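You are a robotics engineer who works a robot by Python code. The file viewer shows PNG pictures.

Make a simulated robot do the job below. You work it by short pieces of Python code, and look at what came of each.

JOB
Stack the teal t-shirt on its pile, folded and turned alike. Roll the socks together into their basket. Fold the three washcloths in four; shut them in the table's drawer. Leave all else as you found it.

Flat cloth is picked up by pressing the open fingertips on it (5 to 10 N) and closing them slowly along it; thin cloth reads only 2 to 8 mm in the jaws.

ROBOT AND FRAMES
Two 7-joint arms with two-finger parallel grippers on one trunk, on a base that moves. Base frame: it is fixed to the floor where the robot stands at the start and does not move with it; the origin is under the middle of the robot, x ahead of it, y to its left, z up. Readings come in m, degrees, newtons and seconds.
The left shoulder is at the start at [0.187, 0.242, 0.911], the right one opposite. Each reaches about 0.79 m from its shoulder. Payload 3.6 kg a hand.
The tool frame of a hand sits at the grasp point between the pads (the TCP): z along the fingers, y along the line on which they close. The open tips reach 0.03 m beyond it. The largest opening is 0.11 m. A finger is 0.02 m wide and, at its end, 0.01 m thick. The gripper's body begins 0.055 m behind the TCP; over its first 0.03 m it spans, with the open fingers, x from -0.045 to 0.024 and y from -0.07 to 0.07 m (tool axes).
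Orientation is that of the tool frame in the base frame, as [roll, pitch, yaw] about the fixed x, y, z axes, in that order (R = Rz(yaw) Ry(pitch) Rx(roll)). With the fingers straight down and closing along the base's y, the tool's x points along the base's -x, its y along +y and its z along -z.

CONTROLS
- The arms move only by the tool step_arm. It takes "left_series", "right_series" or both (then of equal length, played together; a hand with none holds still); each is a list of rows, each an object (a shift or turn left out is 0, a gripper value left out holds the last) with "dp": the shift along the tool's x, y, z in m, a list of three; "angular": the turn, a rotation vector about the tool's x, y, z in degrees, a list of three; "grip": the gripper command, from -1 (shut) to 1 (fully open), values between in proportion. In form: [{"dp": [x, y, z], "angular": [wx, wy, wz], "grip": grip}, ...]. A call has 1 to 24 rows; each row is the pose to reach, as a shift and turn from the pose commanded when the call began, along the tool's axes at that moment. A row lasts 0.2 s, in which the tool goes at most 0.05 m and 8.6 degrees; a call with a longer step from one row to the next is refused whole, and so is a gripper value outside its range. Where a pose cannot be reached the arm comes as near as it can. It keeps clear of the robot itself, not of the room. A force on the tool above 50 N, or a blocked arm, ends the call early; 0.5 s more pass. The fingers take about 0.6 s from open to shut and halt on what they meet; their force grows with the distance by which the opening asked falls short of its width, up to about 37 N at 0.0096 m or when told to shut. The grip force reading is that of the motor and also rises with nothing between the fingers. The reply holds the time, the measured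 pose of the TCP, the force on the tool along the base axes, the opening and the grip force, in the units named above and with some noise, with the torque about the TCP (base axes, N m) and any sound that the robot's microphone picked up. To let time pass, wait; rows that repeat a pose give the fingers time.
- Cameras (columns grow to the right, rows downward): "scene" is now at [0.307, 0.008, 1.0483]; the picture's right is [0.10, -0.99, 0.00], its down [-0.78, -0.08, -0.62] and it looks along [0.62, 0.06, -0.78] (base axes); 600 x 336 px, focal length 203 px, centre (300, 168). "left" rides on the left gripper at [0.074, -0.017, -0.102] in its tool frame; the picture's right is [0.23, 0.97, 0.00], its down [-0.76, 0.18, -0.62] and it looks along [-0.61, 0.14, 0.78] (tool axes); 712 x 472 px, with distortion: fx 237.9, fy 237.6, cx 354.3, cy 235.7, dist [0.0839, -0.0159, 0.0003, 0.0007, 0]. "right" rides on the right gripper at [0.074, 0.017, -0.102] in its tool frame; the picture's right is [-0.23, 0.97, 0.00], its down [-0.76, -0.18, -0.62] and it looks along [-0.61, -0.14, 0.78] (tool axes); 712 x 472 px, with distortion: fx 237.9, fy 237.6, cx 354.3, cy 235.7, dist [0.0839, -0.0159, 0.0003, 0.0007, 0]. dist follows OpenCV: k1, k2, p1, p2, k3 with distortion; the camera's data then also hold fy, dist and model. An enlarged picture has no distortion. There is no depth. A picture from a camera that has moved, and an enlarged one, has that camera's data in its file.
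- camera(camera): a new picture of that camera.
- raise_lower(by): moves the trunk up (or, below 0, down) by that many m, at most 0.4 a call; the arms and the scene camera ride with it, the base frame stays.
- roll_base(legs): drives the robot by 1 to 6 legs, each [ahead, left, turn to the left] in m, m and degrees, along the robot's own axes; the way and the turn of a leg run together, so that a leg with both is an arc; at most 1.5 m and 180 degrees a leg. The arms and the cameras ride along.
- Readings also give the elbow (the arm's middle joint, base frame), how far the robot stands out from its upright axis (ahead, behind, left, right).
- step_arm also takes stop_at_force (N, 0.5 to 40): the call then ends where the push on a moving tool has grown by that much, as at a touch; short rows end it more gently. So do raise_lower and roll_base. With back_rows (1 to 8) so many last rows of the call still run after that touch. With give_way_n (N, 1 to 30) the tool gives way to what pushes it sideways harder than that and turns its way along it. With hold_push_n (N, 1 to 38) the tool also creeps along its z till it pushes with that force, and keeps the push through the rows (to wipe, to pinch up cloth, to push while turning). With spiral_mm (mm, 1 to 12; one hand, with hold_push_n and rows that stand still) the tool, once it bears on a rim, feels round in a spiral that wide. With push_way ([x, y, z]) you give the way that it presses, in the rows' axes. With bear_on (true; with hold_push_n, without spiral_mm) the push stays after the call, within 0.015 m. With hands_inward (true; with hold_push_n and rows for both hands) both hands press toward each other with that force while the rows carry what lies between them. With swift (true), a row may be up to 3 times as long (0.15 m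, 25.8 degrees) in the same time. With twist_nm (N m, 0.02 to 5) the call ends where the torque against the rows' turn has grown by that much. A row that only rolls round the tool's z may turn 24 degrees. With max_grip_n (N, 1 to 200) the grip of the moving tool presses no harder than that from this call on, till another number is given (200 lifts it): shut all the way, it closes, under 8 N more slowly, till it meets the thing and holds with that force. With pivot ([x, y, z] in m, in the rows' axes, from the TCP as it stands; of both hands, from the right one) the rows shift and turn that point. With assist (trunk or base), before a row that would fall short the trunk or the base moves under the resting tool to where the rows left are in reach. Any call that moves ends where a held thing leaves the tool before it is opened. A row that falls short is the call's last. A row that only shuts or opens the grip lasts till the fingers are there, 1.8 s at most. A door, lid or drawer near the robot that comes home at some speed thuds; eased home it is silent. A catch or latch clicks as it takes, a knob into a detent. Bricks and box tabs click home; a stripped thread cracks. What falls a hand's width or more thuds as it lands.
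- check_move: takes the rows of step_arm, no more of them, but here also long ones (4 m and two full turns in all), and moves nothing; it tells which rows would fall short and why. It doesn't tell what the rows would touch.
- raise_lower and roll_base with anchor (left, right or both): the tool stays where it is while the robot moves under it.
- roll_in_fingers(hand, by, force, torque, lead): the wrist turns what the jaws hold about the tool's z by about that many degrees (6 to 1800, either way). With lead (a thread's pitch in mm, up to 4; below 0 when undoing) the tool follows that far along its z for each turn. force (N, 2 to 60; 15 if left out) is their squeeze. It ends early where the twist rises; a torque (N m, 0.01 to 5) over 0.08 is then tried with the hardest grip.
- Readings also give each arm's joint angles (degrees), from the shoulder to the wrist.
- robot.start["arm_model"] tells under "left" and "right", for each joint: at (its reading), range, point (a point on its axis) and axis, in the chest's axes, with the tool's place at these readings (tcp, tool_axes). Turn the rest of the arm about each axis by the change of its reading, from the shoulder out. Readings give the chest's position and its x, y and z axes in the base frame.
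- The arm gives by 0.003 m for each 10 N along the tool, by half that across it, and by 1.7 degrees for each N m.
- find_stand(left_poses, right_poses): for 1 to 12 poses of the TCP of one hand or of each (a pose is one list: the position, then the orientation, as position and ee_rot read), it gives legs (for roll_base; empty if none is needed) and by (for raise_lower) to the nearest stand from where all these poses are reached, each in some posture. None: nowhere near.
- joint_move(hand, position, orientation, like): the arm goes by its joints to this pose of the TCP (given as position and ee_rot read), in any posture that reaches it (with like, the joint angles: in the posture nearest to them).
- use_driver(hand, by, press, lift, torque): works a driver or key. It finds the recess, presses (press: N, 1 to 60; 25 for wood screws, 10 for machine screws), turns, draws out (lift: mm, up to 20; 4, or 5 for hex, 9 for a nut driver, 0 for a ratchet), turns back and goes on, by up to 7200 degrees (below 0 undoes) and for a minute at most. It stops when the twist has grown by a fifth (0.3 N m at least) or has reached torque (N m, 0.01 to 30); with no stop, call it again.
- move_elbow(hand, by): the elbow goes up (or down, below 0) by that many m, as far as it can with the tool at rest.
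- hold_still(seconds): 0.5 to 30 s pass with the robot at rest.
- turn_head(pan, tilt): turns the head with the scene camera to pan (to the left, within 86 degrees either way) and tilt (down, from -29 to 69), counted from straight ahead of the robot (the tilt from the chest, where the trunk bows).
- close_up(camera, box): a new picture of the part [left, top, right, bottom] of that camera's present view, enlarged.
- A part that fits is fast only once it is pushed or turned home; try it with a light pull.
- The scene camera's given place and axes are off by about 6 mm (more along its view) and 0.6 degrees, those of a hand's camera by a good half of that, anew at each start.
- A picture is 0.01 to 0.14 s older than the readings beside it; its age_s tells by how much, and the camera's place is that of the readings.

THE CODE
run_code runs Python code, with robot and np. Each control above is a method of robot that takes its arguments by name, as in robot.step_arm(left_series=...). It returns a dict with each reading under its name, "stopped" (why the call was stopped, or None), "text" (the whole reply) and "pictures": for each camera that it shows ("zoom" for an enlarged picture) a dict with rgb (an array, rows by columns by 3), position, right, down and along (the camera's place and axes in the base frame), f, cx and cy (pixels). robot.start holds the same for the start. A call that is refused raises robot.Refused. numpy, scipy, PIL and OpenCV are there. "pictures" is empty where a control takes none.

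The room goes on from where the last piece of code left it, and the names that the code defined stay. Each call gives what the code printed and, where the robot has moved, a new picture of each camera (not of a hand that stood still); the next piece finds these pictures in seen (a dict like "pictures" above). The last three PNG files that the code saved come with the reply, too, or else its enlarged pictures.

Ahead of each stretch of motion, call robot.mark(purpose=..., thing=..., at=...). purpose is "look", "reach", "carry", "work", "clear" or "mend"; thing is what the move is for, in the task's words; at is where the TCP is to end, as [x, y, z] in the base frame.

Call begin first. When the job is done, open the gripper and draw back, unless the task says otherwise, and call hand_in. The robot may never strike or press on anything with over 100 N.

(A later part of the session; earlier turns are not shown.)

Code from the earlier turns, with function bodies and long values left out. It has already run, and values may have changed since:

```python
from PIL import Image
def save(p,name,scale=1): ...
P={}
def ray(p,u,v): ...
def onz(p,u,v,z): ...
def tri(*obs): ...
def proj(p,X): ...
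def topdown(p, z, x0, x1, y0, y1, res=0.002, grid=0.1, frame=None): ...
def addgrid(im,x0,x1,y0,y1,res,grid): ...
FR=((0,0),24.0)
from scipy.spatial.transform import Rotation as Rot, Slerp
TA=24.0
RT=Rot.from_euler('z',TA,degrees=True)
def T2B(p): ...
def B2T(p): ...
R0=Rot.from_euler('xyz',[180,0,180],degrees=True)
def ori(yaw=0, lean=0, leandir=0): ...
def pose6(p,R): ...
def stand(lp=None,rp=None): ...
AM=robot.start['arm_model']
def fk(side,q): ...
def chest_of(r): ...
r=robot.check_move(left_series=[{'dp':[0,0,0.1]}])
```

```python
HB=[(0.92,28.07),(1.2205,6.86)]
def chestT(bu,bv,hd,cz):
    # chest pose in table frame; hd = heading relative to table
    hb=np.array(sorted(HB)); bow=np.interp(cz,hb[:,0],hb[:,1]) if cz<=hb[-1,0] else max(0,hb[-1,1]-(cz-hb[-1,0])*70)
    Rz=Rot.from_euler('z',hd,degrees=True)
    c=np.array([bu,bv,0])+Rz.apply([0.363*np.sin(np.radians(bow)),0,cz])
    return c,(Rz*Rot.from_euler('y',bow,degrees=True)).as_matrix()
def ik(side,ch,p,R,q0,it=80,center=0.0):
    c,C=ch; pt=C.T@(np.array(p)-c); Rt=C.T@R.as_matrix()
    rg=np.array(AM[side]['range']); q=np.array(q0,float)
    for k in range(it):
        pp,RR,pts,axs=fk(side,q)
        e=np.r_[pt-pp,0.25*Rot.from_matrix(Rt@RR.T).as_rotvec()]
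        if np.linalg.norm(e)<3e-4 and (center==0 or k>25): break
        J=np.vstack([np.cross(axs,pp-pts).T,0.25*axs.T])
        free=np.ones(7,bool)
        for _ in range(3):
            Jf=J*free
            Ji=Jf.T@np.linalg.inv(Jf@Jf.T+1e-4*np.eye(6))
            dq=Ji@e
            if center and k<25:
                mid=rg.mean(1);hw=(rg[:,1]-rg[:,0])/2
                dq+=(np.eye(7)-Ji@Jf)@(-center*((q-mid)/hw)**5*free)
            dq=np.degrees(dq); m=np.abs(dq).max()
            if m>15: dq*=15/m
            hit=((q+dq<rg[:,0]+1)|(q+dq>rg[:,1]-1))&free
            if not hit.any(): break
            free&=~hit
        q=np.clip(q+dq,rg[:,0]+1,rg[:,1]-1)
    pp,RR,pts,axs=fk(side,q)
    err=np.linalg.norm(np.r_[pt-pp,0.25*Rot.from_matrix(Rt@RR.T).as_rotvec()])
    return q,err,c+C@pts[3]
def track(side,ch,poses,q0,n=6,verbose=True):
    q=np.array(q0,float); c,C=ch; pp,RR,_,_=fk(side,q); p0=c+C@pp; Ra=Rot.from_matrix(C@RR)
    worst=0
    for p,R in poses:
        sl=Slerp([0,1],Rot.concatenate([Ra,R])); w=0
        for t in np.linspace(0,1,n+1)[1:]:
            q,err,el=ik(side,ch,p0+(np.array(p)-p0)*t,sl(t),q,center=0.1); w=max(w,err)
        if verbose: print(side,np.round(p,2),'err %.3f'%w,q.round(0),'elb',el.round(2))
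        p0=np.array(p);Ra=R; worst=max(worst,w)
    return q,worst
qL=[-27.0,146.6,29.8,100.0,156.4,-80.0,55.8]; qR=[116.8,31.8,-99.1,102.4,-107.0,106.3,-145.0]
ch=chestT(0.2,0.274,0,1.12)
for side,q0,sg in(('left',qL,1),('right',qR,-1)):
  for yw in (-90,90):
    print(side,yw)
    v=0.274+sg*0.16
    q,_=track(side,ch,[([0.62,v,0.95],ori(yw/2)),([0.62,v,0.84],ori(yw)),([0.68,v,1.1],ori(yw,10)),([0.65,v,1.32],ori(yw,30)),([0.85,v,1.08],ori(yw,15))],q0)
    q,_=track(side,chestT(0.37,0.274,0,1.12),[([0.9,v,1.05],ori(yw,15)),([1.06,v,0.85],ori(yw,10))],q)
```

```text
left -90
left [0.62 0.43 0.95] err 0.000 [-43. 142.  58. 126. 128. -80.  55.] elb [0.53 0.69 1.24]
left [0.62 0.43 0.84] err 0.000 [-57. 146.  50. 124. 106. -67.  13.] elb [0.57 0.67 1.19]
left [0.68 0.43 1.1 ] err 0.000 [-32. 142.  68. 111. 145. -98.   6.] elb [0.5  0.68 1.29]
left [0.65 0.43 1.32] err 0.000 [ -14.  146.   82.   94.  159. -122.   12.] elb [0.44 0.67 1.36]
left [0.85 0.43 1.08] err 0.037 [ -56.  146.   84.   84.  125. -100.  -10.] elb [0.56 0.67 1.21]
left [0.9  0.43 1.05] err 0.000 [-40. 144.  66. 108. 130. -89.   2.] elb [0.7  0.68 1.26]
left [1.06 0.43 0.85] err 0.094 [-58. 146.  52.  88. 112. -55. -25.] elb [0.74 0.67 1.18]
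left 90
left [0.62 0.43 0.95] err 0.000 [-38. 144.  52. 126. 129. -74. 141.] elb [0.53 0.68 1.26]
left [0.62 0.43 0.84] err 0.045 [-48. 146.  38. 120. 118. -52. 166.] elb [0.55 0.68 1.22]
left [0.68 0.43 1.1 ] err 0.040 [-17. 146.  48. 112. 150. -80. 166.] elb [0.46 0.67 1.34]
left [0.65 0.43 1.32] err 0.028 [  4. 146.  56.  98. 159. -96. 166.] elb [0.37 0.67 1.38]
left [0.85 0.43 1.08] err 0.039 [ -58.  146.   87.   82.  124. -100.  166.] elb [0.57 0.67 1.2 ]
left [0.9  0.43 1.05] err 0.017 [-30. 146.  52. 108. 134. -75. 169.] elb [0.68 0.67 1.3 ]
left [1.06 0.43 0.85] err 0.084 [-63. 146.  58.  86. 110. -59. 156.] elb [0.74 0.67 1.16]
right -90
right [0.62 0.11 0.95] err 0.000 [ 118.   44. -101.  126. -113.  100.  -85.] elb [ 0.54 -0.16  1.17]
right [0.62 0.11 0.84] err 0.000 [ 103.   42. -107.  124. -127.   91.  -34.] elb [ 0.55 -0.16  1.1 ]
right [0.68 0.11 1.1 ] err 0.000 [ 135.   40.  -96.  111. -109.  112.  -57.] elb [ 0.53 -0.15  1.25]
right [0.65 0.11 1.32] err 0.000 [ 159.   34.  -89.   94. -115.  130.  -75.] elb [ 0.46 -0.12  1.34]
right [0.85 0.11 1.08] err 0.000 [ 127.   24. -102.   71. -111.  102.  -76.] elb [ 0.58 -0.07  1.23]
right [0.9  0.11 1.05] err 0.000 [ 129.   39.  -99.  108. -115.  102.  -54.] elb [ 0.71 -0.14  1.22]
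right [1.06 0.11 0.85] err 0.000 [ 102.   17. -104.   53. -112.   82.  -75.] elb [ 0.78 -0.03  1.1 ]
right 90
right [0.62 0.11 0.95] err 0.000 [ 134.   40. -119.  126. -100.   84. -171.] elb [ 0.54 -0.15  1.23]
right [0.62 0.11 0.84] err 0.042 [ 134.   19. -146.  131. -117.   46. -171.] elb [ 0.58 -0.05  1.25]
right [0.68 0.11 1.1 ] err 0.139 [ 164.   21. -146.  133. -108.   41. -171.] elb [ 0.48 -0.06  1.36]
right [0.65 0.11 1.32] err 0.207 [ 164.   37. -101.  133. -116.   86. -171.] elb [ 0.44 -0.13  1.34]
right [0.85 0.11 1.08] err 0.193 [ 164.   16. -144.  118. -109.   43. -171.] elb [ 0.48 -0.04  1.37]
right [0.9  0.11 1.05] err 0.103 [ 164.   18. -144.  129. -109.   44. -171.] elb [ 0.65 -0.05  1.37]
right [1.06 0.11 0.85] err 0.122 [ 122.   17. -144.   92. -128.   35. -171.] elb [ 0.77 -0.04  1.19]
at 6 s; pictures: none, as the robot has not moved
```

```python
S={}
def upd(r):
    if 'left_position' in r: S['r']=r
    return r
def base_T(r=None):
    r=r or S['r']; x,y,h=r['robot x, y, heading']; p=B2T([x,y,0]); return p[0],p[1],h-TA
def leg_to(bu,bv,hd,frm=None):
    u0,v0,h0=frm or base_T()
    d=Rot.from_euler('z',-h0,degrees=True).apply([bu-u0,bv-v0,0])[:2]
    th=np.radians(hd-h0)
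    if abs(th)>1e-4:
        V=np.array([[np.sin(th),-(1-np.cos(th))],[1-np.cos(th),np.sin(th)]])/th
        d=np.linalg.solve(V,d)
    return [float(d[0]),float(d[1]),float(hd-h0)]
def cur(side,r=None):
    r=r or S['r']; return B2T(r[side+'_position']), RT.inv()*Rot.from_euler('xyz',r[side+'_ee_rot'],degrees=True)
def show(r=None):
    r=r or S['r']
    print('t',r['time_s'],'stopped:',r['stopped'],'base',np.round(base_T(r),3),'chest z',r['chest position'][2])
    for s in('left','right'):
        p,R=cur(s,r)
        print(' ',s,p.round(4),'z',R.apply([0,0,1]).round(2),'x',R.apply([1,0,0]).round(2),'F',B2T(r[s+'_force']).round(1),'w',r[s+'_width'],'gf',r[s+'_gripper_force'],'q',np.round(r[s+'_joint angles']).astype(int).tolist())
    known=('time_s','left_','right_','trunk travel','robot x','stands out','chest ','head pan')
    for l in r['text'].split('\n'):
        if not l.startswith(known): print('  >>',l)
def mark(purpose,thing,at): robot.mark(purpose=purpose,thing=thing,at=[float(x) for x in T2B(at)])
leg=leg_to(0.2,0.274,0,frm=(*B2T([-0.0024,0.0035,0])[:2],-0.3-TA)); print(leg)
mark('reach','teal t-shirt',[0.68,0.54,1.05])
upd(robot.roll_base(legs=[leg])); show()
upd(robot.raise_lower(by=-0.10)); show()
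upd(robot.turn_head(pan=0,tilt=35)); print(S['r']['text'])
```

```text
[0.14053173413009404, 0.3083442512095925, 24.3]
t 8.0 stopped: None base [ 0.203  0.267 -0.4  ] chest z 1.2204
  left [0.6821 0.5372 1.1482] z [ 0.01 -0.01 -1.  ] x [-1.   -0.   -0.01] F [-0.   0.2 -0.2] w 0.11 gf 0.0 q [-27, 147, 30, 100, 156, -80, 56]
  right [0.662  0.1467 1.119 ] z [ 0.  0. -1.] x [-1. -0. -0.] F [-0.   0.4 -0.2] w 0.11 gf 0.0 q [117, 32, -99, 102, -107, 106, -145]
t 9.8 stopped: None base [ 0.202  0.27  -0.3  ] chest z 1.1209
  left [0.6807 0.5349 1.0505] z [ 0.01 -0.01 -1.  ] x [-1.    0.   -0.01] F [-0.2 -0.4 -0.1] w 0.11 gf 0.1 q [-14, 146, 25, 108, 157, -76, 56]
  right [0.6606 0.1444 1.0206] z [ 0.01  0.   -1.  ] x [-1.    0.   -0.01] F [-0.   0.2 -0.2] w 0.11 gf 0.1 q [125, 34, -100, 110, -105, 104, -138]
time_s: 11.3
left_position: [0.4051, 0.7658, 1.049]
left_ee_rot: [-179.8, 0.2, -156.1]
left_force: [0.0, -0.3, -0.2]
left_wrist_torque: [0.04, 0.0, 0.01]
left_width: 0.11
left_gripper_force: 0.0
left_joint angles: [-14.7, 146.5, 25.1, 108.1, 156.7, -76.2, 55.6]
left_elbow: [0.1351, 0.7941, 1.343]
right_position: [0.5454, 0.4008, 1.0191]
right_ee_rot: [179.8, 0.3, -156.1]
right_force: [0.0, 0.0, -0.1]
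right_wrist_torque: [0.01, 0.0, 0.0]
right_width: 0.11
right_gripper_force: 0.0
right_joint angles: [124.8, 34.0, -99.7, 110.4, -104.6, 104.4, -138.6]
right_elbow: [0.557, 0.1101, 1.2171]
trunk travel left (down, up): [-0.234, 0.529]
robot x, y, heading: [0.0746, 0.329, 23.7]
stands out: [0.53, 0.3, 0.48, 0.46]
chest position: [0.1475, 0.3586, 1.1205]
chest axes: [[0.8938, 0.3942, -0.2136], [-0.4036, 0.915, 0.0], [0.1955, 0.0862, 0.9769]]
head pan, tilt: [0.0, 35.0]
at 11 s; pictures: scene, right, left
```

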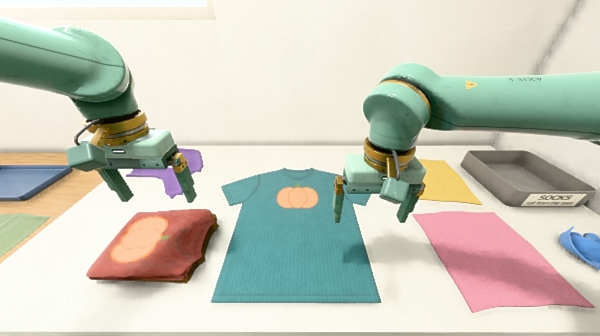

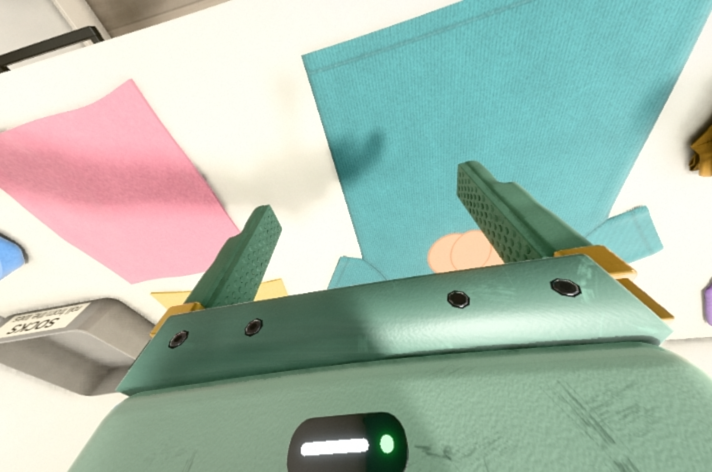

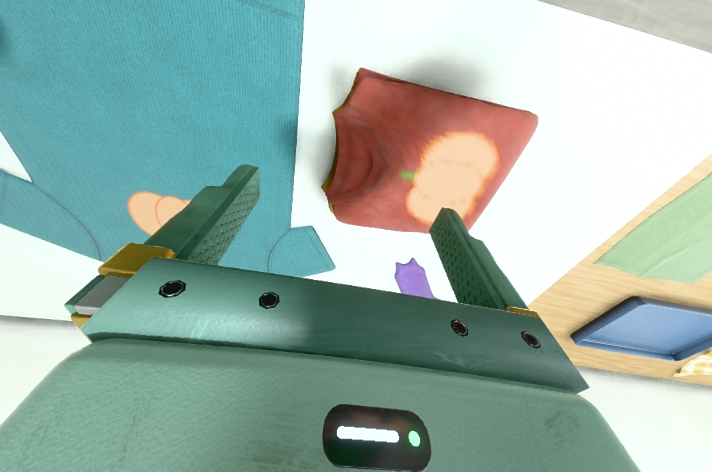

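```python
HB.append((1.1205,12.33))
P['s3']=seen['scene'];P['l3']=seen['left'];P['r3']=seen['right']
def triT(*o):
    X,e=tri(*o); return B2T(X).round(4),e
def onT(p,u,v,z): return B2T(onz(p,u,v,z)).round(4)
print('hemR',triT((P['s3'],381,302),(P['r3'],302.5,56.5),(P['l2'],387,127),(P['l0'],424,234)))
print('hemR',triT((P['r3'],302.5,56.5),(P['l2'],387,127),(P['l0'],424,234)))
print('hemL',triT((P['s3'],211.5,301.5),(P['l2'],640,70),(P['s2'],237,203)))
print('pile nearL',triT((P['s3'],86,275),(P['l3'],537,117)))
print('pile nearR',triT((P['s3'],185,279),(P['l3'],360,69)))
print('sleeveL tip',triT((P['l3'],335,268),(P['r3'],662,248),(P['l2'],601,250),(P['s3'],222,186)))
print('pink',triT((P['r3'],132,79),(P['s3'],471,311),(P['l2'],284,136),(P['r2'],556,122)))
ims=[topdown(P[k],0.81,0.5,1.15,-0.1,0.9,res=0.0015,frame=FR) for k in('s3','l3','r3','l2')]
Image.fromarray(np.vstack([np.hstack(ims[:2]),np.hstack(ims[2:])])).save('a.png')
z=robot.close_up(camera='scene',box=[70,200,240,295])['pictures']['zoom']; save(z,'b.png',2)
```

```text
hemR (array([0.5928, 0.0987, 0.805 ]), [0.0047, 0.0079, 0.002, 0.0023])
hemR (array([0.5936, 0.0999, 0.8   ]), [0.0062, 0.0031, 0.0031])
hemL (array([0.5922, 0.4465, 0.8181]), [0.0035, 0.0028, 0.0037])
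pile nearL (array([0.6325, 0.7295, 0.847 ]), [0.0017, 0.0017])
pile nearR (array([0.6345, 0.5267, 0.821 ]), [0.003, 0.003])
sleeveL tip (array([0.955, 0.551, 0.82 ]), [0.0065, 0.0114, 0.0097, 0.0098])
pink (array([ 0.5728, -0.0734,  0.819 ]), [0.0059, 0.0018, 0.0052, 0.0018])
at 11 s; pictures: a.png, b.png
```

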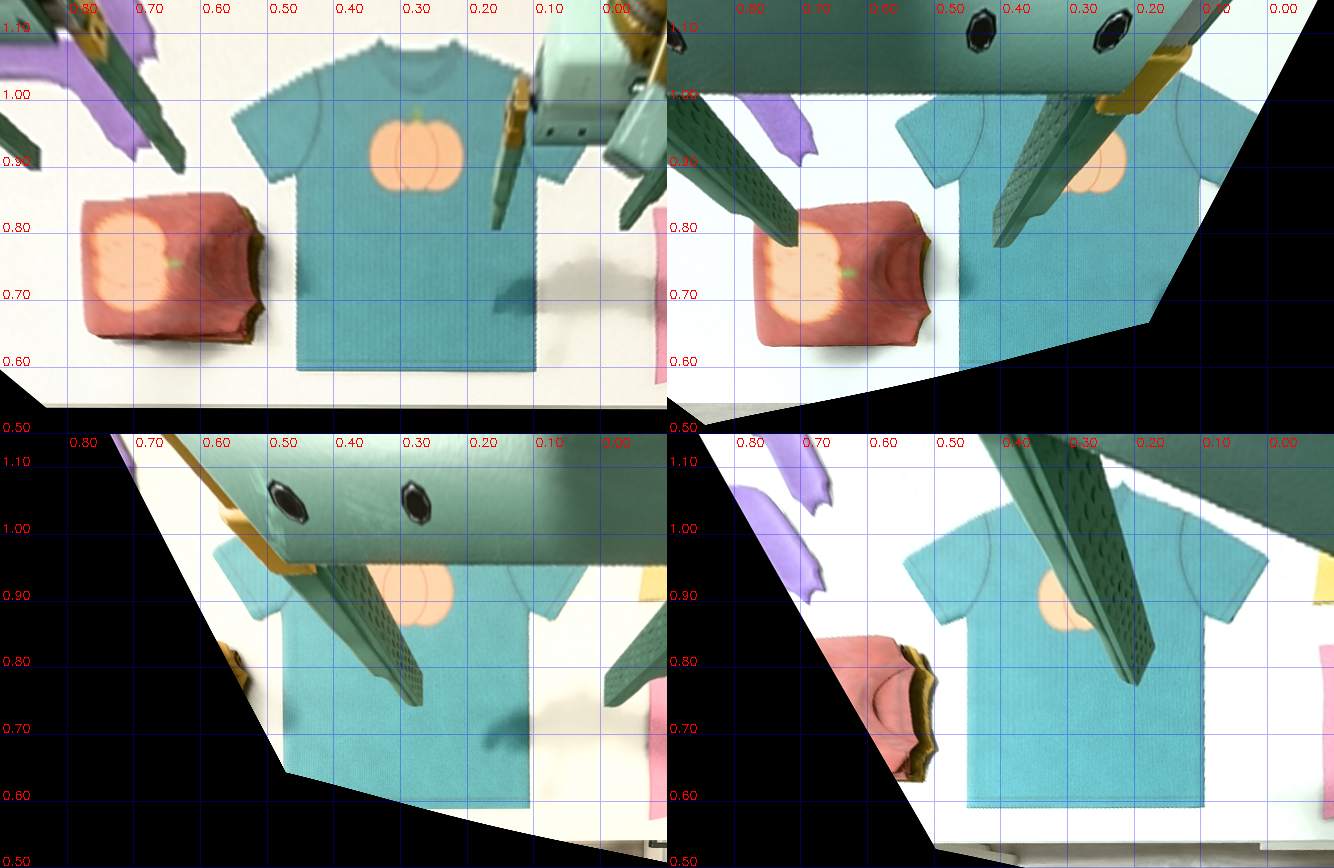

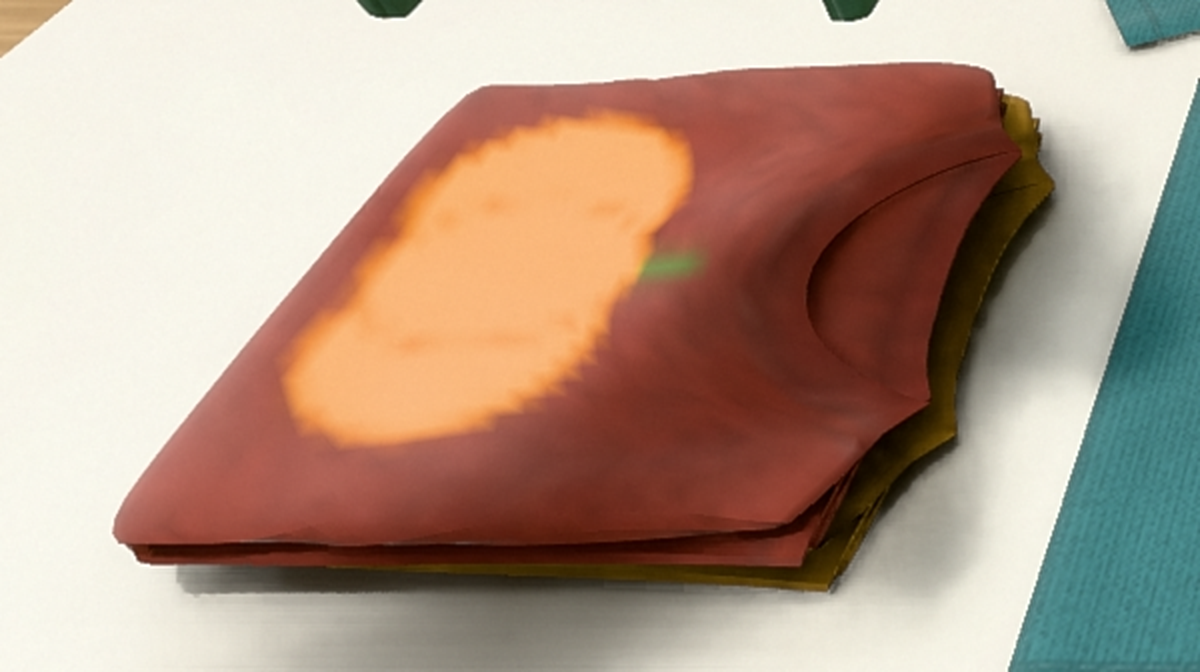

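```python
from scipy.interpolate import PchipInterpolator
G={'left':1.0,'right':1.0}
def gw(w): return float(np.clip(w/0.11*2-1,-1,1))
def chest_now():
    r=S['r']; return B2T(r['chest position']), RT.inv().as_matrix()@np.array(r['chest axes']).T
def mkpath(paths,speed=0.2,wspeed=38,ease=True,n=None):
    # paths: side -> list of (p,R,width or None); same number of waypoints for both sides
    W={}
    for s,wp in paths.items():
        p0,Ra=cur(s); ps=[p0];Rs=[Ra];gs=[G[s]]
        for w in wp:
            ps.append(ps[-1] if w[0] is None else np.array(w[0],float)); Rs.append(Rs[-1] if len(w)<2 or w[1] is None else w[1]); gs.append(gs[-1] if len(w)<3 or w[2] is None else gw(w[2]))
        W[s]=(np.array(ps),Rot.concatenate(Rs),np.array(gs))
    m=len(next(iter(W.values()))[0]); dt=np.full(m-1,0.05)
    for ps,Rs,gs in W.values():
        dt=np.maximum(dt,np.linalg.norm(np.diff(ps,axis=0),axis=1)/speed)
        dt=np.maximum(dt,np.degrees((Rs[:-1].inv()*Rs[1:]).magnitude())/wspeed)
        dt=np.maximum(dt,np.abs(np.diff(gs))*0.35)
    T=np.r_[0,np.cumsum(dt)]
    N=n or max(1,int(np.ceil(T[-1]/0.2))+(1 if ease else 0))
    while True:
        w=np.ones(N)
        if ease and N>=3: w[0]=0.55;w[-1]=0.45
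        ts=np.minimum(np.cumsum(w)/w.sum()*T[-1],T[-1]); out={};ok=True
        for s,(ps,Rs,gs) in W.items():
            pp=PchipInterpolator(T,ps)(ts) if m>2 else ps[0]+np.outer(ts/T[-1],ps[1]-ps[0])
            RR=Slerp(T,Rs)(ts); gg=np.interp(ts,T,gs)
            if np.linalg.norm(np.diff(np.vstack([ps[0],pp]),axis=0),axis=1).max()>0.048: ok=False
            A=Rot.concatenate([Rs[0],RR])
            if np.degrees((A[:-1].inv()*A[1:]).magnitude()).max()>8.3: ok=False
            out[s]=[(pp[i],RR[i],gg[i]) for i in range(N)]
        if ok: return out
        N+=1
def torows(seq,ref):
    p0,Ra=ref; Ri=Ra.inv()
    return [{'dp':[float(x) for x in Ri.apply(p-p0)],'angular':[float(x) for x in np.degrees((Ri*R).as_rotvec())],'grip':float(g)} for p,R,g in seq]
def check(out):
    N=len(next(iter(out.values()))); idx=sorted(set(np.linspace(0,N-1,min(N,24)).round().astype(int)))
    r=robot.check_move(**{s+'_series':torows([q[i] for i in idx],cur(s)) for s,q in out.items()})
    return ('every row is in reach' in r['text']), r['text']
def play(out,quiet=False,**kw):
    N=len(next(iter(out.values()))); k=int(np.ceil(N/24)); cuts=np.linspace(0,N,k+1).round().astype(int)
    ref={s:cur(s) for s in out}
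    for a,b in zip(cuts[:-1],cuts[1:]):
        r=upd(robot.step_arm(**{s+'_series':torows(q[a:b],ref[s]) for s,q in out.items()},**kw))
        for s,q in out.items(): G[s]=q[b-1][2]; ref[s]=q[b-1][:2]
        if r['stopped']: break
    if not quiet or r['stopped']: show()
    return r
def go(L=None,R=None,speed=0.2,wspeed=38,ease=True,n=None,dry=False,force=False,quiet=False,**kw):
    out=mkpath({s:w for s,w in(('left',L),('right',R)) if w},speed,wspeed,ease,n)
    ok,t=check(out)
    if dry or not ok: print('rows',len(next(iter(out.values()))),'check:',t)
    if dry: return ok
    if not ok and not force: raise RuntimeError('not in reach')
    return play(out,quiet=quiet,**kw)
ch=chest_now()
qR1,_=track('right',ch,[([0.62,0.12,0.95],ori(-90))],S['r']['right_joint angles'],n=10)
like=qR1*np.array([1,1,-1,1,-1,-1,-1])
q,err,el=ik('left',ch,[0.62,0.435,0.97],ori(90),like); print(q,err,el)
mark('reach','teal t-shirt',[0.62,0.435,0.97])
ps=pose6([0.62,0.435,0.97],ori(90))
upd(robot.joint_move(hand='left',position=ps[:3],orientation=ps[3:],like=[float(x) for x in q])); show()
```

```text
right [0.62 0.12 0.95] err 0.000 [ 116.   41. -101.  124. -113.  100.  -40.] elb [ 0.55 -0.16  1.17]
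[161.87518545  36.79727142 141.91243292 141.51844281 158.06194201
   7.07752865  57.8237443 ] 0.30700687891324063 [0.44172669 0.71002893 1.31087004]
t 15.5 stopped: None base [ 0.202  0.27  -0.3  ] chest z 1.1204
  left [0.6201 0.4352 0.9699] z [-0. -0. -1.] x [-0. -1.  0.] F [ 0.   0.  -0.1] w 0.11 gf 0.0 q [82, 40, -57, 125, 152, -152, -126]
  right [0.6612 0.1442 1.019 ] z [ 0.01  0.   -1.  ] x [-1.    0.   -0.01] F [-0.2  0.1 -0.1] w 0.11 gf 0.2 q [125, 34, -100, 110, -104, 104, -139]
at 16 s; pictures: scene, left
```

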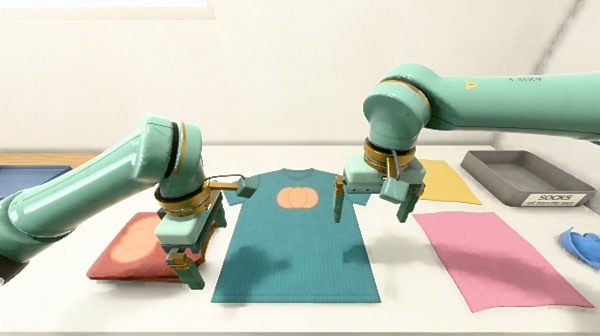

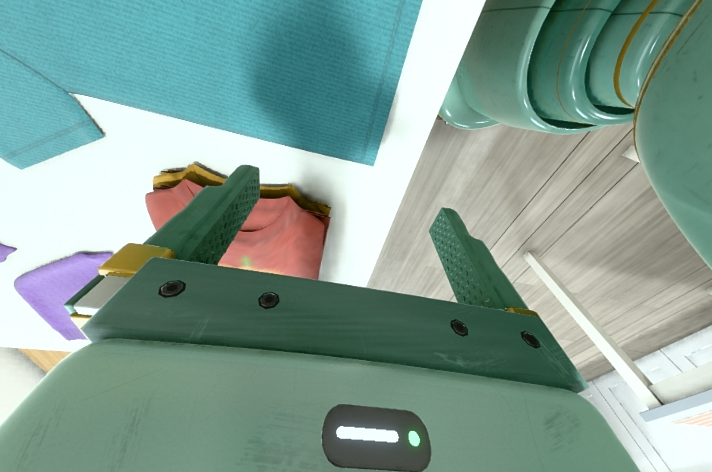

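```python
print(B2T(S['r']['left_elbow']),B2T(S['r']['right_elbow']))
rng=np.random.default_rng(0)
def sols(side,ch,p,R,n=40):
    rg=np.array(AM[side]['range']); out=[]
    for i in range(n):
        q,err,el=ik(side,ch,p,R,rng.uniform(rg[:,0],rg[:,1]),center=0.15)
        if err<1e-3: out.append((q,el))
    return sorted(out,key=lambda a:(np.sign(a[0][5]),a[0][1]>90,a[1][2]))
for q,el in sols('left',chest_now(),[0.62,0.435,0.97],ori(90),50): print(q.round(0),el.round(2))
```

```text
[0.54665676 0.68913338 1.043     ] [ 0.55362652 -0.12597096  1.2171    ]
[  94.   44.  -72.  125.  140. -131. -142.] [0.54 0.71 1.09]
[ 154.   28. -142.  125.  138.  -61.  171.] [0.5  0.64 1.32]
[ 154.   28. -142.  125.  139.  -61.  171.] [0.5  0.64 1.33]
[ 154.   27. -143.  125.  139.  -61.  170.] [0.5  0.64 1.33]
[ 102.   45.  -81.  125. -126.  120.  -51.] [0.54 0.71 1.12]
[ 107.   46.  -87.  125. -121.  115.  -49.] [0.54 0.71 1.14]
[ 109.   46.  -88.  125. -120.  113.  -48.] [0.54 0.71 1.14]
[ 117.   46.  -98.  125. -113.  105.  -45.] [0.53 0.71 1.17]
[ 118.   45. -100.  125. -112.  103.  -44.] [0.53 0.71 1.18]
[ 125.   44. -107.  125. -106.   96.  -42.] [0.53 0.71 1.2 ]
[ 136.   41. -120.  125.  -97.   84.  -40.] [0.52 0.69 1.24]
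[-44. 139.  60. 125. -97.  84. -40.] [0.52 0.69 1.25]
[-38. 143.  52. 125. -90.  77. -40.] [0.51 0.68 1.27]
[-37. 143.  52. 125. -89.  76. -40.] [0.51 0.68 1.27]
[-36. 144.  51. 125. -89.  75. -40.] [0.51 0.68 1.28]
[-35. 145.  49. 125. -87.  73. -40.] [0.51 0.67 1.28]
at 16 s; pictures: none, as the robot has not moved
```

```python
mark('mend','teal t-shirt',[0.62,0.435,0.95])
ps=pose6([0.62,0.435,0.95],ori(90))
upd(robot.joint_move(hand='left',position=ps[:3],orientation=ps[3:],like=[117,46,-98,125,-113,105,-45])); show()
```

```text
t 21.3 stopped: None base [ 0.202  0.27  -0.3  ] chest z 1.1201
  left [0.6198 0.4351 0.9498] z [-0. -0. -1.] x [ 0. -1.  0.] F [-0.1 -0.4  0. ] w 0.11 gf 0.1 q [114, 46, -98, 125, -115, 103, -43]
  right [0.6612 0.1442 1.0188] z [ 0.01  0.   -1.  ] x [-1.    0.   -0.01] F [-0.1 -0.1 -0.1] w 0.11 gf 0.1 q [125, 34, -100, 110, -104, 104, -139]
at 21 s; pictures: scene, left
```

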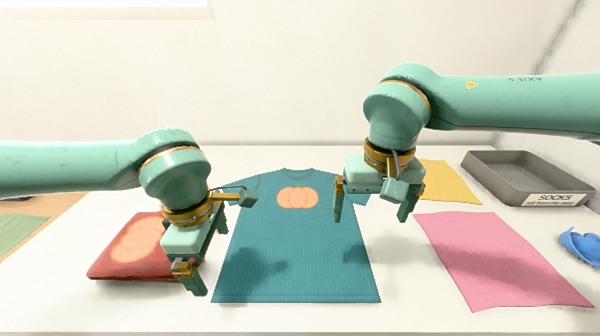

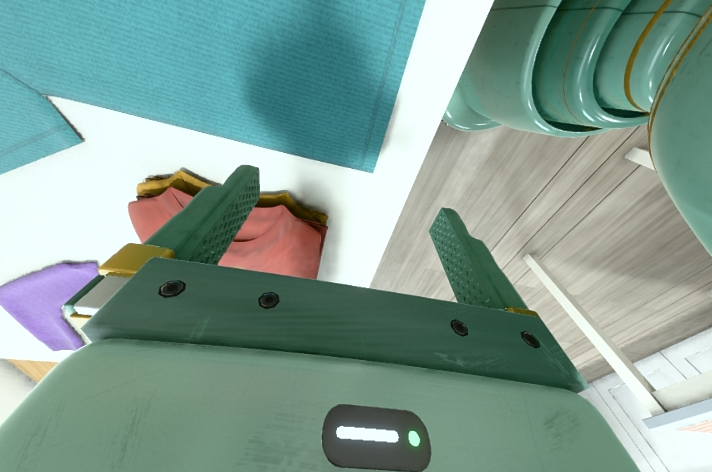

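```python
P['l4']=seen['left']
print(onT(P['l4'],373.5,172,0.812))
mark('reach','teal t-shirt',[0.62,0.435,0.87])
go(L=[([0.62,0.437,0.875],ori(90),0.04)],R=[([0.62,0.12,0.875],ori(-90),0.04)])
```

```text
[0.5933 0.4586 0.812 ]
t 25.1 stopped: None base [ 0.202  0.27  -0.3  ] chest z 1.1201
  left [0.6199 0.4372 0.8753] z [ 0.  0. -1.] x [-0. -1. -0.] F [ 0.2 -0.1 -0.1] w 0.0399 gf 0.0 q [105, 45, -103, 125, -124, 95, -39]
  right [0.6198 0.1211 0.8756] z [-0.  0. -1.] x [-0.01  1.    0.  ] F [-0.1 -0.2  0.3] w 0.0399 gf 0.1 q [101, 41, -99, 123, -126, 99, -38]
  >> left joints allow a turn about the tool's z of: [140.0, -240.0]
  >> right joints allow a turn about the tool's z of: [240.0, -140.0]
at 25 s; pictures: scene, right, left
```

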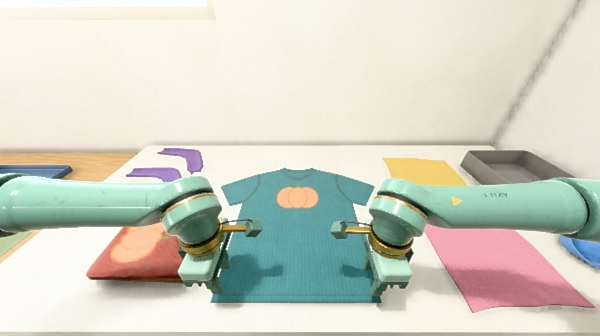

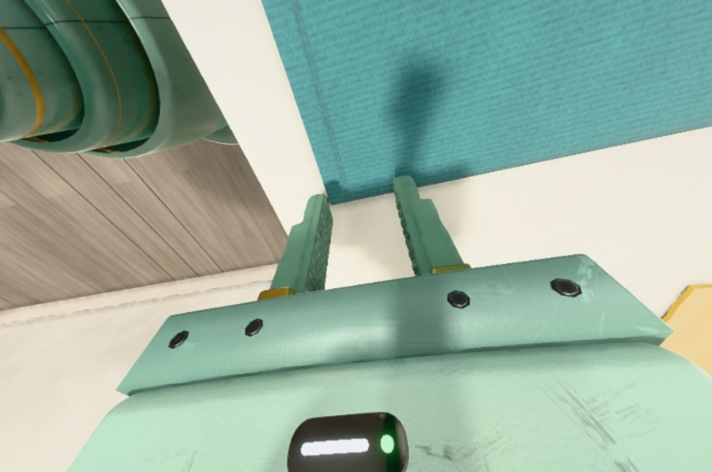

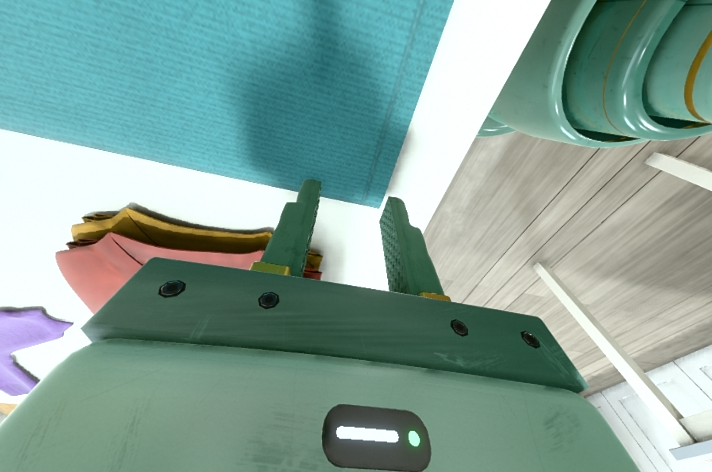

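```python
P['l5']=seen['left'];P['r5']=seen['right']
print(triT((P['l4'],373.5,172),(P['l5'],380,207),(P['l2'],640,70)))
print(triT((P['l4'],373.5,172),(P['l5'],380,207)))
print(triT((P['r3'],302.5,56.5),(P['r5'],330,204)))
for z in(0.805,0.81,0.815): print(z,onT(P['l5'],380,207,z),onT(P['r5'],330,204,z))
```

```text
(array([0.5926, 0.4614, 0.8026]), [0.0013, 0.0014, 0.0027])
(array([0.5921, 0.4617, 0.8044]), [0.0002, 0.0002])
(array([0.5935, 0.106 , 0.8154]), [0.0038, 0.0038])
0.805 [0.5924 0.4614 0.805 ] [0.5939 0.0978 0.805 ]
0.81 [0.5937 0.4586 0.81  ] [0.5951 0.1006 0.81  ]
0.815 [0.595  0.4557 0.815 ] [0.5964 0.1034 0.815 ]
at 25 s; pictures: none, as the robot has not moved
```

```python
mark('reach','teal t-shirt',[0.622,0.44,0.84])
r=go(L=[([0.622,0.440,0.853],ori(90)),([0.622,0.440,0.825],)],R=[([0.623,0.119,0.853],ori(-90)),([0.623,0.119,0.825],)],speed=0.025,ease=False,stop_at_force=4)
```

```text
t 27.6 stopped: stopped in row 10 (right hand): the force on the tool changed by as much as was asked; the commanded pose now lies on the row's line, as far along as the tool got base [ 0.202  0.27  -0.3  ] chest z 1.1201
  left [0.6215 0.4397 0.8375] z [ 0.  0. -1.] x [-0. -1. -0.] F [-0.1  0.1 -0.3] w 0.0399 gf 0.0 q [100, 45, -106, 123, -128, 92, -38]
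  right [0.6232 0.1187 0.8384] z [-0.  0. -1.] x [0. 1. 0.] F [ 0.5 -0.4  2.7] w 0.0399 gf 0.1 q [97, 41, -101, 121, -130, 95, -37]
  >> left joints allow a turn about the tool's z of: [150.0, -240.0]
  >> right joints allow a turn about the tool's z of: [230.0, -150.0]
  >> stopped in row 10 (right hand): the force on the tool changed by as much as was asked; the commanded pose now lies on the row's line, as far along as the tool got
at 28 s; pictures: scene, right, left
```

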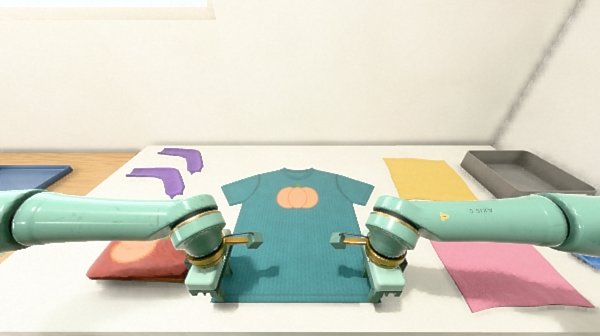

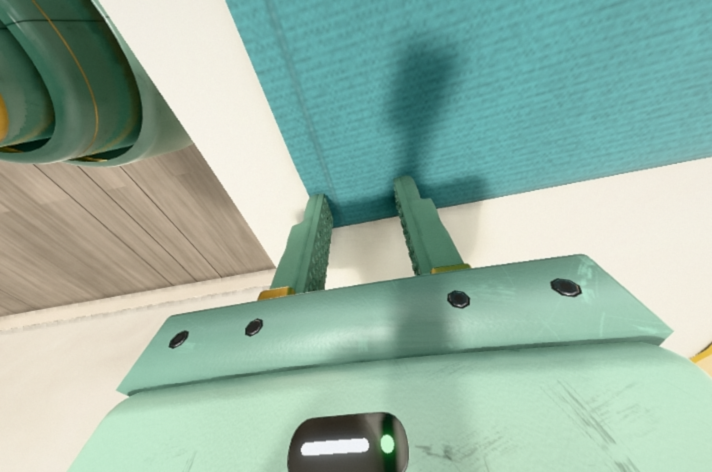

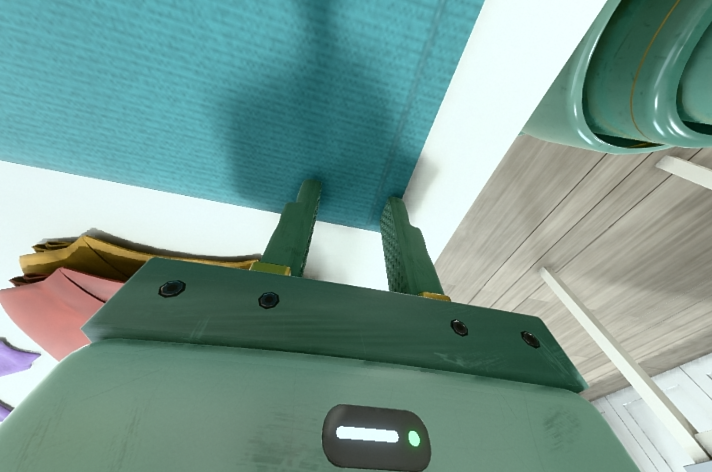

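```python
def pinch(sides,push=7,wait=4,nclose=8,extra=2,**kw):
    ser={}
    for s in sides:
        g0=G[s]
        gs=[g0]*wait+list(np.linspace(g0,-1,nclose+1)[1:])+[-1]*extra
        ser[s+'_series']=[{'dp':[0,0,0],'angular':[0,0,0],'grip':float(g)} for g in gs]
    r=upd(robot.step_arm(**ser,hold_push_n=push,**kw))
    for s in sides: G[s]=-1.0
    show(); return r
def handzoom(names=('left','right'),box=[256,130,456,262],fn='a.png'):
    ims=[np.asarray(robot.close_up(camera=n,box=box)['pictures']['zoom']['rgb']) for n in names]
    Image.fromarray(np.hstack(ims).astype(np.uint8)).save(fn)
mark('work','teal t-shirt',[0.622,0.44,0.835])
pinch(['left','right'])
handzoom()
```

```text
t 41.4 stopped: None base [ 0.202  0.27  -0.3  ] chest z 1.1203
  left [0.6224 0.4401 0.8319] z [ 0. -0. -1.] x [-0. -1. -0.] F [1.6 0.1 7.6] w 0.0068 gf 4.5 q [100, 45, -106, 122, -128, 91, -38]
  right [0.6222 0.1197 0.8381] z [-0.  0. -1.] x [-0.  1.  0.] F [-0.6  1.3  6.8] w 0.0032 gf 36.9 q [97, 40, -101, 121, -130, 95, -37]
  >> left joints allow a turn about the tool's z of: [150.0, -240.0]
  >> right joints allow a turn about the tool's z of: [230.0, -150.0]
at 41 s; pictures: scene, right, left, a.png
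```

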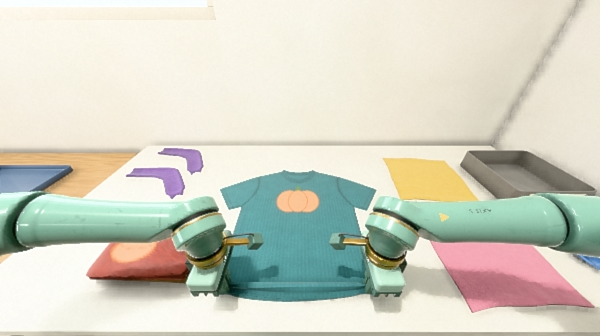

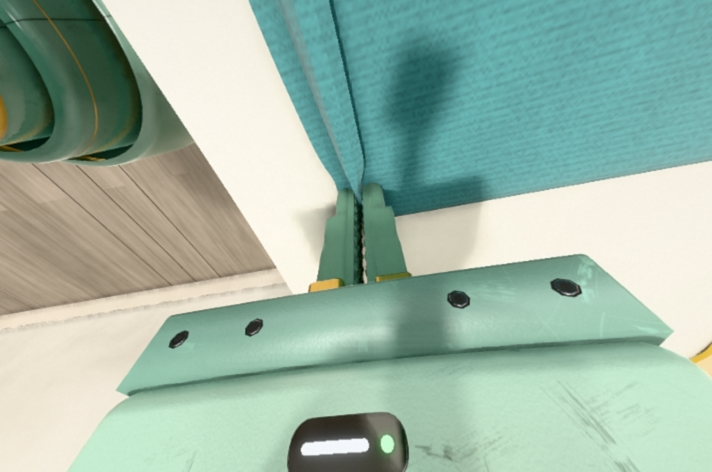

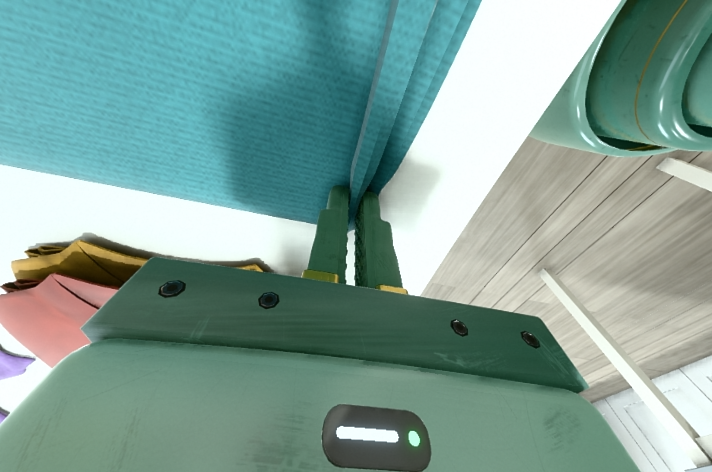

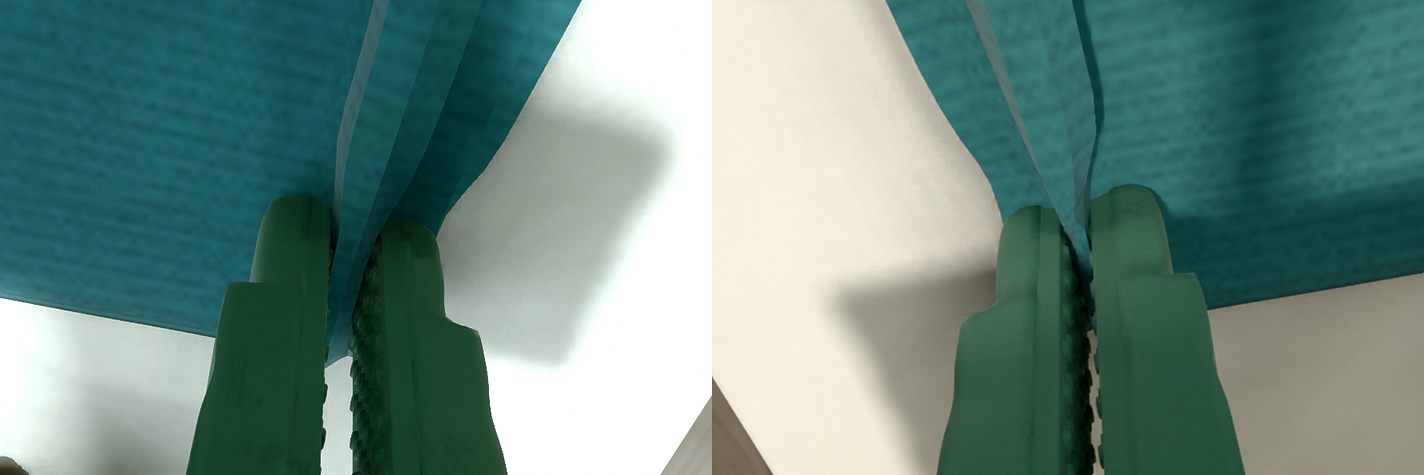

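```python
mark('work','teal t-shirt',[0.69,0.43,0.97])
go(L=[([0.625,0.44,0.865],ori(90,0)),([0.69,0.43,0.97],ori(90,8))],R=[([0.625,0.12,0.871],ori(-90,0)),([0.69,0.11,0.976],ori(-90,8))],speed=0.12)
```

```text
t 44.2 stopped: None base [ 0.202  0.27  -0.3  ] chest z 1.1203
  left [0.6898 0.4303 0.9672] z [ 0.14 -0.01 -0.99] x [-0.   -1.    0.01] F [-0.1 -0.5  0. ] w 0.0032 gf 37.2 q [115, 42, -98, 115, -120, 101, -49]
  right [0.6902 0.109  0.973 ] z [ 0.14 -0.01 -0.99] x [ 0.    1.   -0.01] F [-0.1  0.3 -0.3] w 0.0032 gf 36.9 q [114, 41, -95, 114, -122, 104, -50]
  >> left joints allow a turn about the tool's z of: [130.0, -250.0]
  >> right joints allow a turn about the tool's z of: [250.0, -130.0]
at 44 s; pictures: scene, right, left
```

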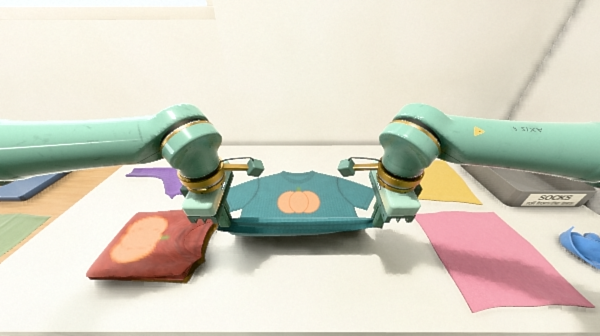

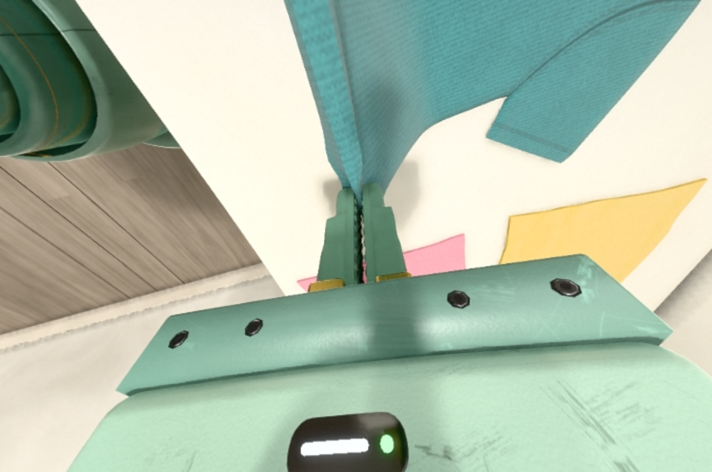

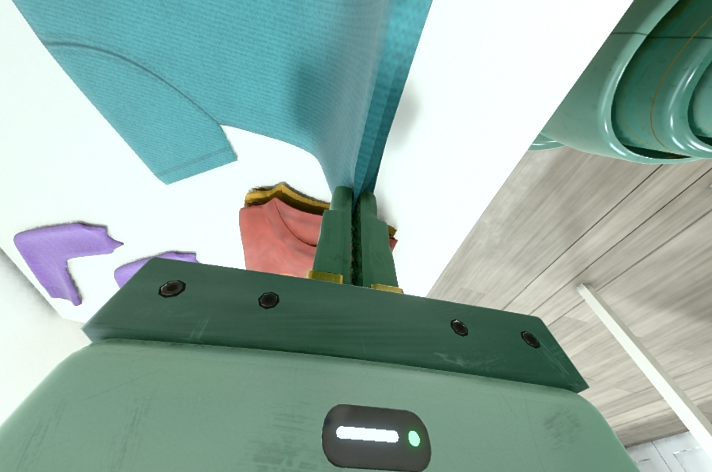

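```python
def both(wps,vc,half,dzr=0.006):
    L=[([u,vc_+half,z],ori(90,l)) for (u,z,l),vc_ in zip(wps,vc)]
    R=[([u,vc_-half,z+dzr],ori(-90,l)) for (u,z,l),vc_ in zip(wps,vc)]
    return dict(L=L,R=R)
mark('work','teal t-shirt',[0.63,0.395,1.32])
go(**both([(0.82,1.15,22),(0.81,1.27,30),(0.72,1.325,30),(0.63,1.32,30)],[0.245,0.235,0.235,0.235],0.1605),speed=0.16)
```

```text
t 48.8 stopped: None base [ 0.202  0.27  -0.3  ] chest z 1.1197
  left [0.6308 0.3938 1.3201] z [ 0.5   0.   -0.87] x [-0. -1. -0.] F [-0.  -0.5 -0.1] w 0.0031 gf 37.4 q [161, 30, -91, 94, -109, 126, -68]
  right [0.6308 0.0737 1.3257] z [ 0.5  -0.   -0.87] x [0. 1. 0.] F [-0.1  0.  -0.5] w 0.0032 gf 37.4 q [161, 39, -91, 96, -114, 132, -79]
  >> left joints allow a turn about the tool's z of: [100.0, -260.0]
  >> right joints allow a turn about the tool's z of: [270.0, -90.0]
at 49 s; pictures: scene, right, left
```

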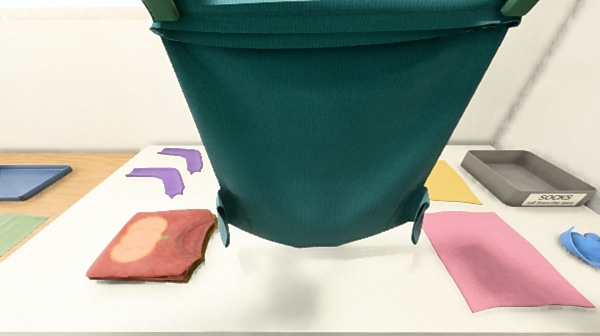

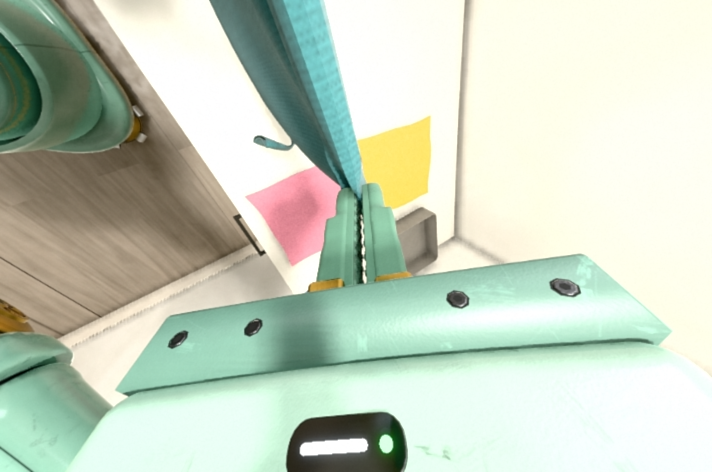

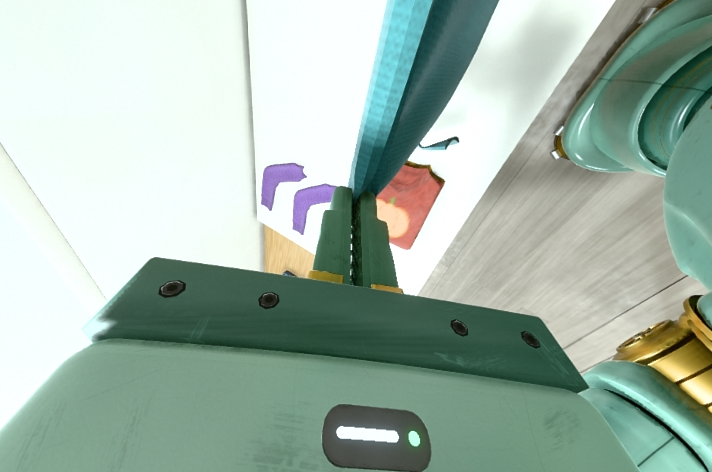

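```python
sc=seen['scene']
print(triT((sc,225,246),(seen['left'],457,141)))
print(triT((sc,415,243),(seen['right'],255,139)))
o,d=ray(sc,302,247);o=B2T(o);d=B2T(d)
for u in(0.62,0.65,0.68,0.71): print((o+d*(u-o[0])/d[0]).round(3))
z=robot.close_up(camera='scene',box=[190,140,450,286])['pictures']['zoom']; save(z,'a.png',2)
```

```text
(array([0.6352, 0.4092, 0.9458]), [0.0017, 0.0017])
(array([0.6384, 0.0548, 0.9528]), [0.0041, 0.0041])
[0.62  0.263 0.965]
[0.65  0.262 0.92 ]
[0.68  0.262 0.875]
[0.71  0.261 0.831]
at 52 s; pictures: a.png
```

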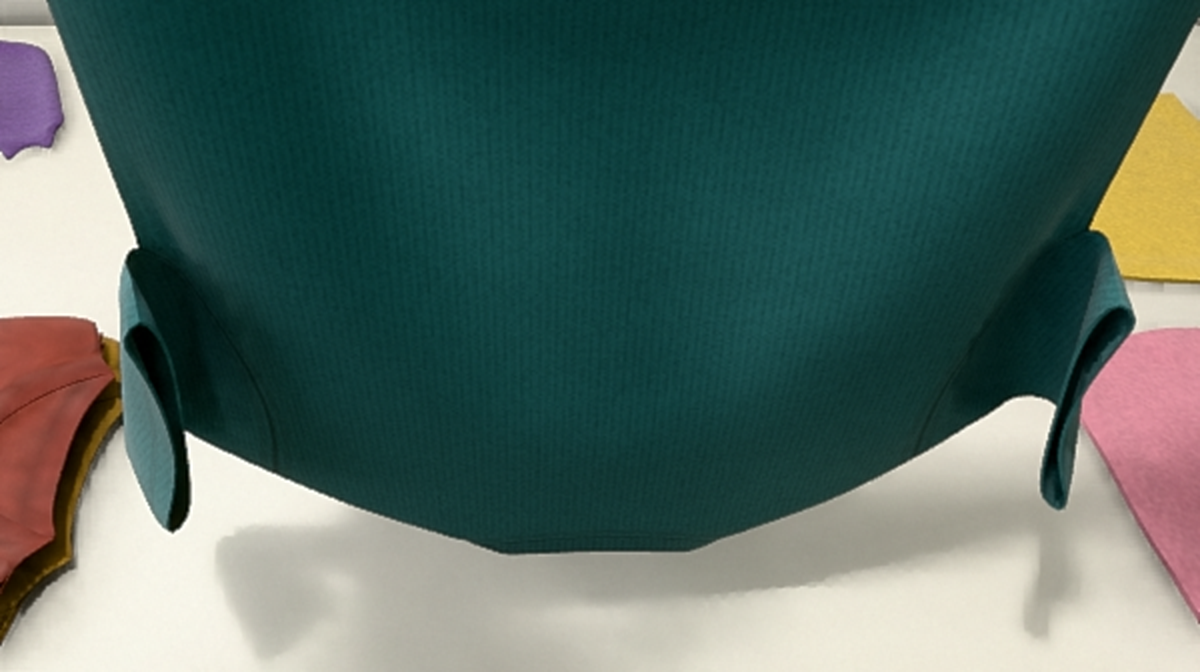

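```python
mark('work','teal t-shirt',[0.73,0.395,1.11])
go(**both([(0.585,1.30,28),(0.60,1.255,25),(0.665,1.175,18),(0.735,1.105,12)],[0.235]*4,0.1605),speed=0.08)
```

```text
t 57.0 stopped: None base [ 0.202  0.27  -0.3  ] chest z 1.1198
  left [0.7354 0.3951 1.1047] z [ 0.21  0.   -0.98] x [ 0.01 -1.    0.  ] F [ 0.1 -0.4  0.1] w 0.0031 gf 36.6 q [129, 31, -93, 96, -115, 114, -62]
  right [0.7343 0.0747 1.111 ] z [ 0.21  0.   -0.98] x [0.01 1.   0.01] F [-0.2  0.2 -0.2] w 0.0032 gf 36.6 q [131, 40, -96, 98, -114, 114, -69]
  >> left joints allow a turn about the tool's z of: [110.0, -260.0]
  >> right joints allow a turn about the tool's z of: [270.0, -100.0]
at 57 s; pictures: scene, right, left
```

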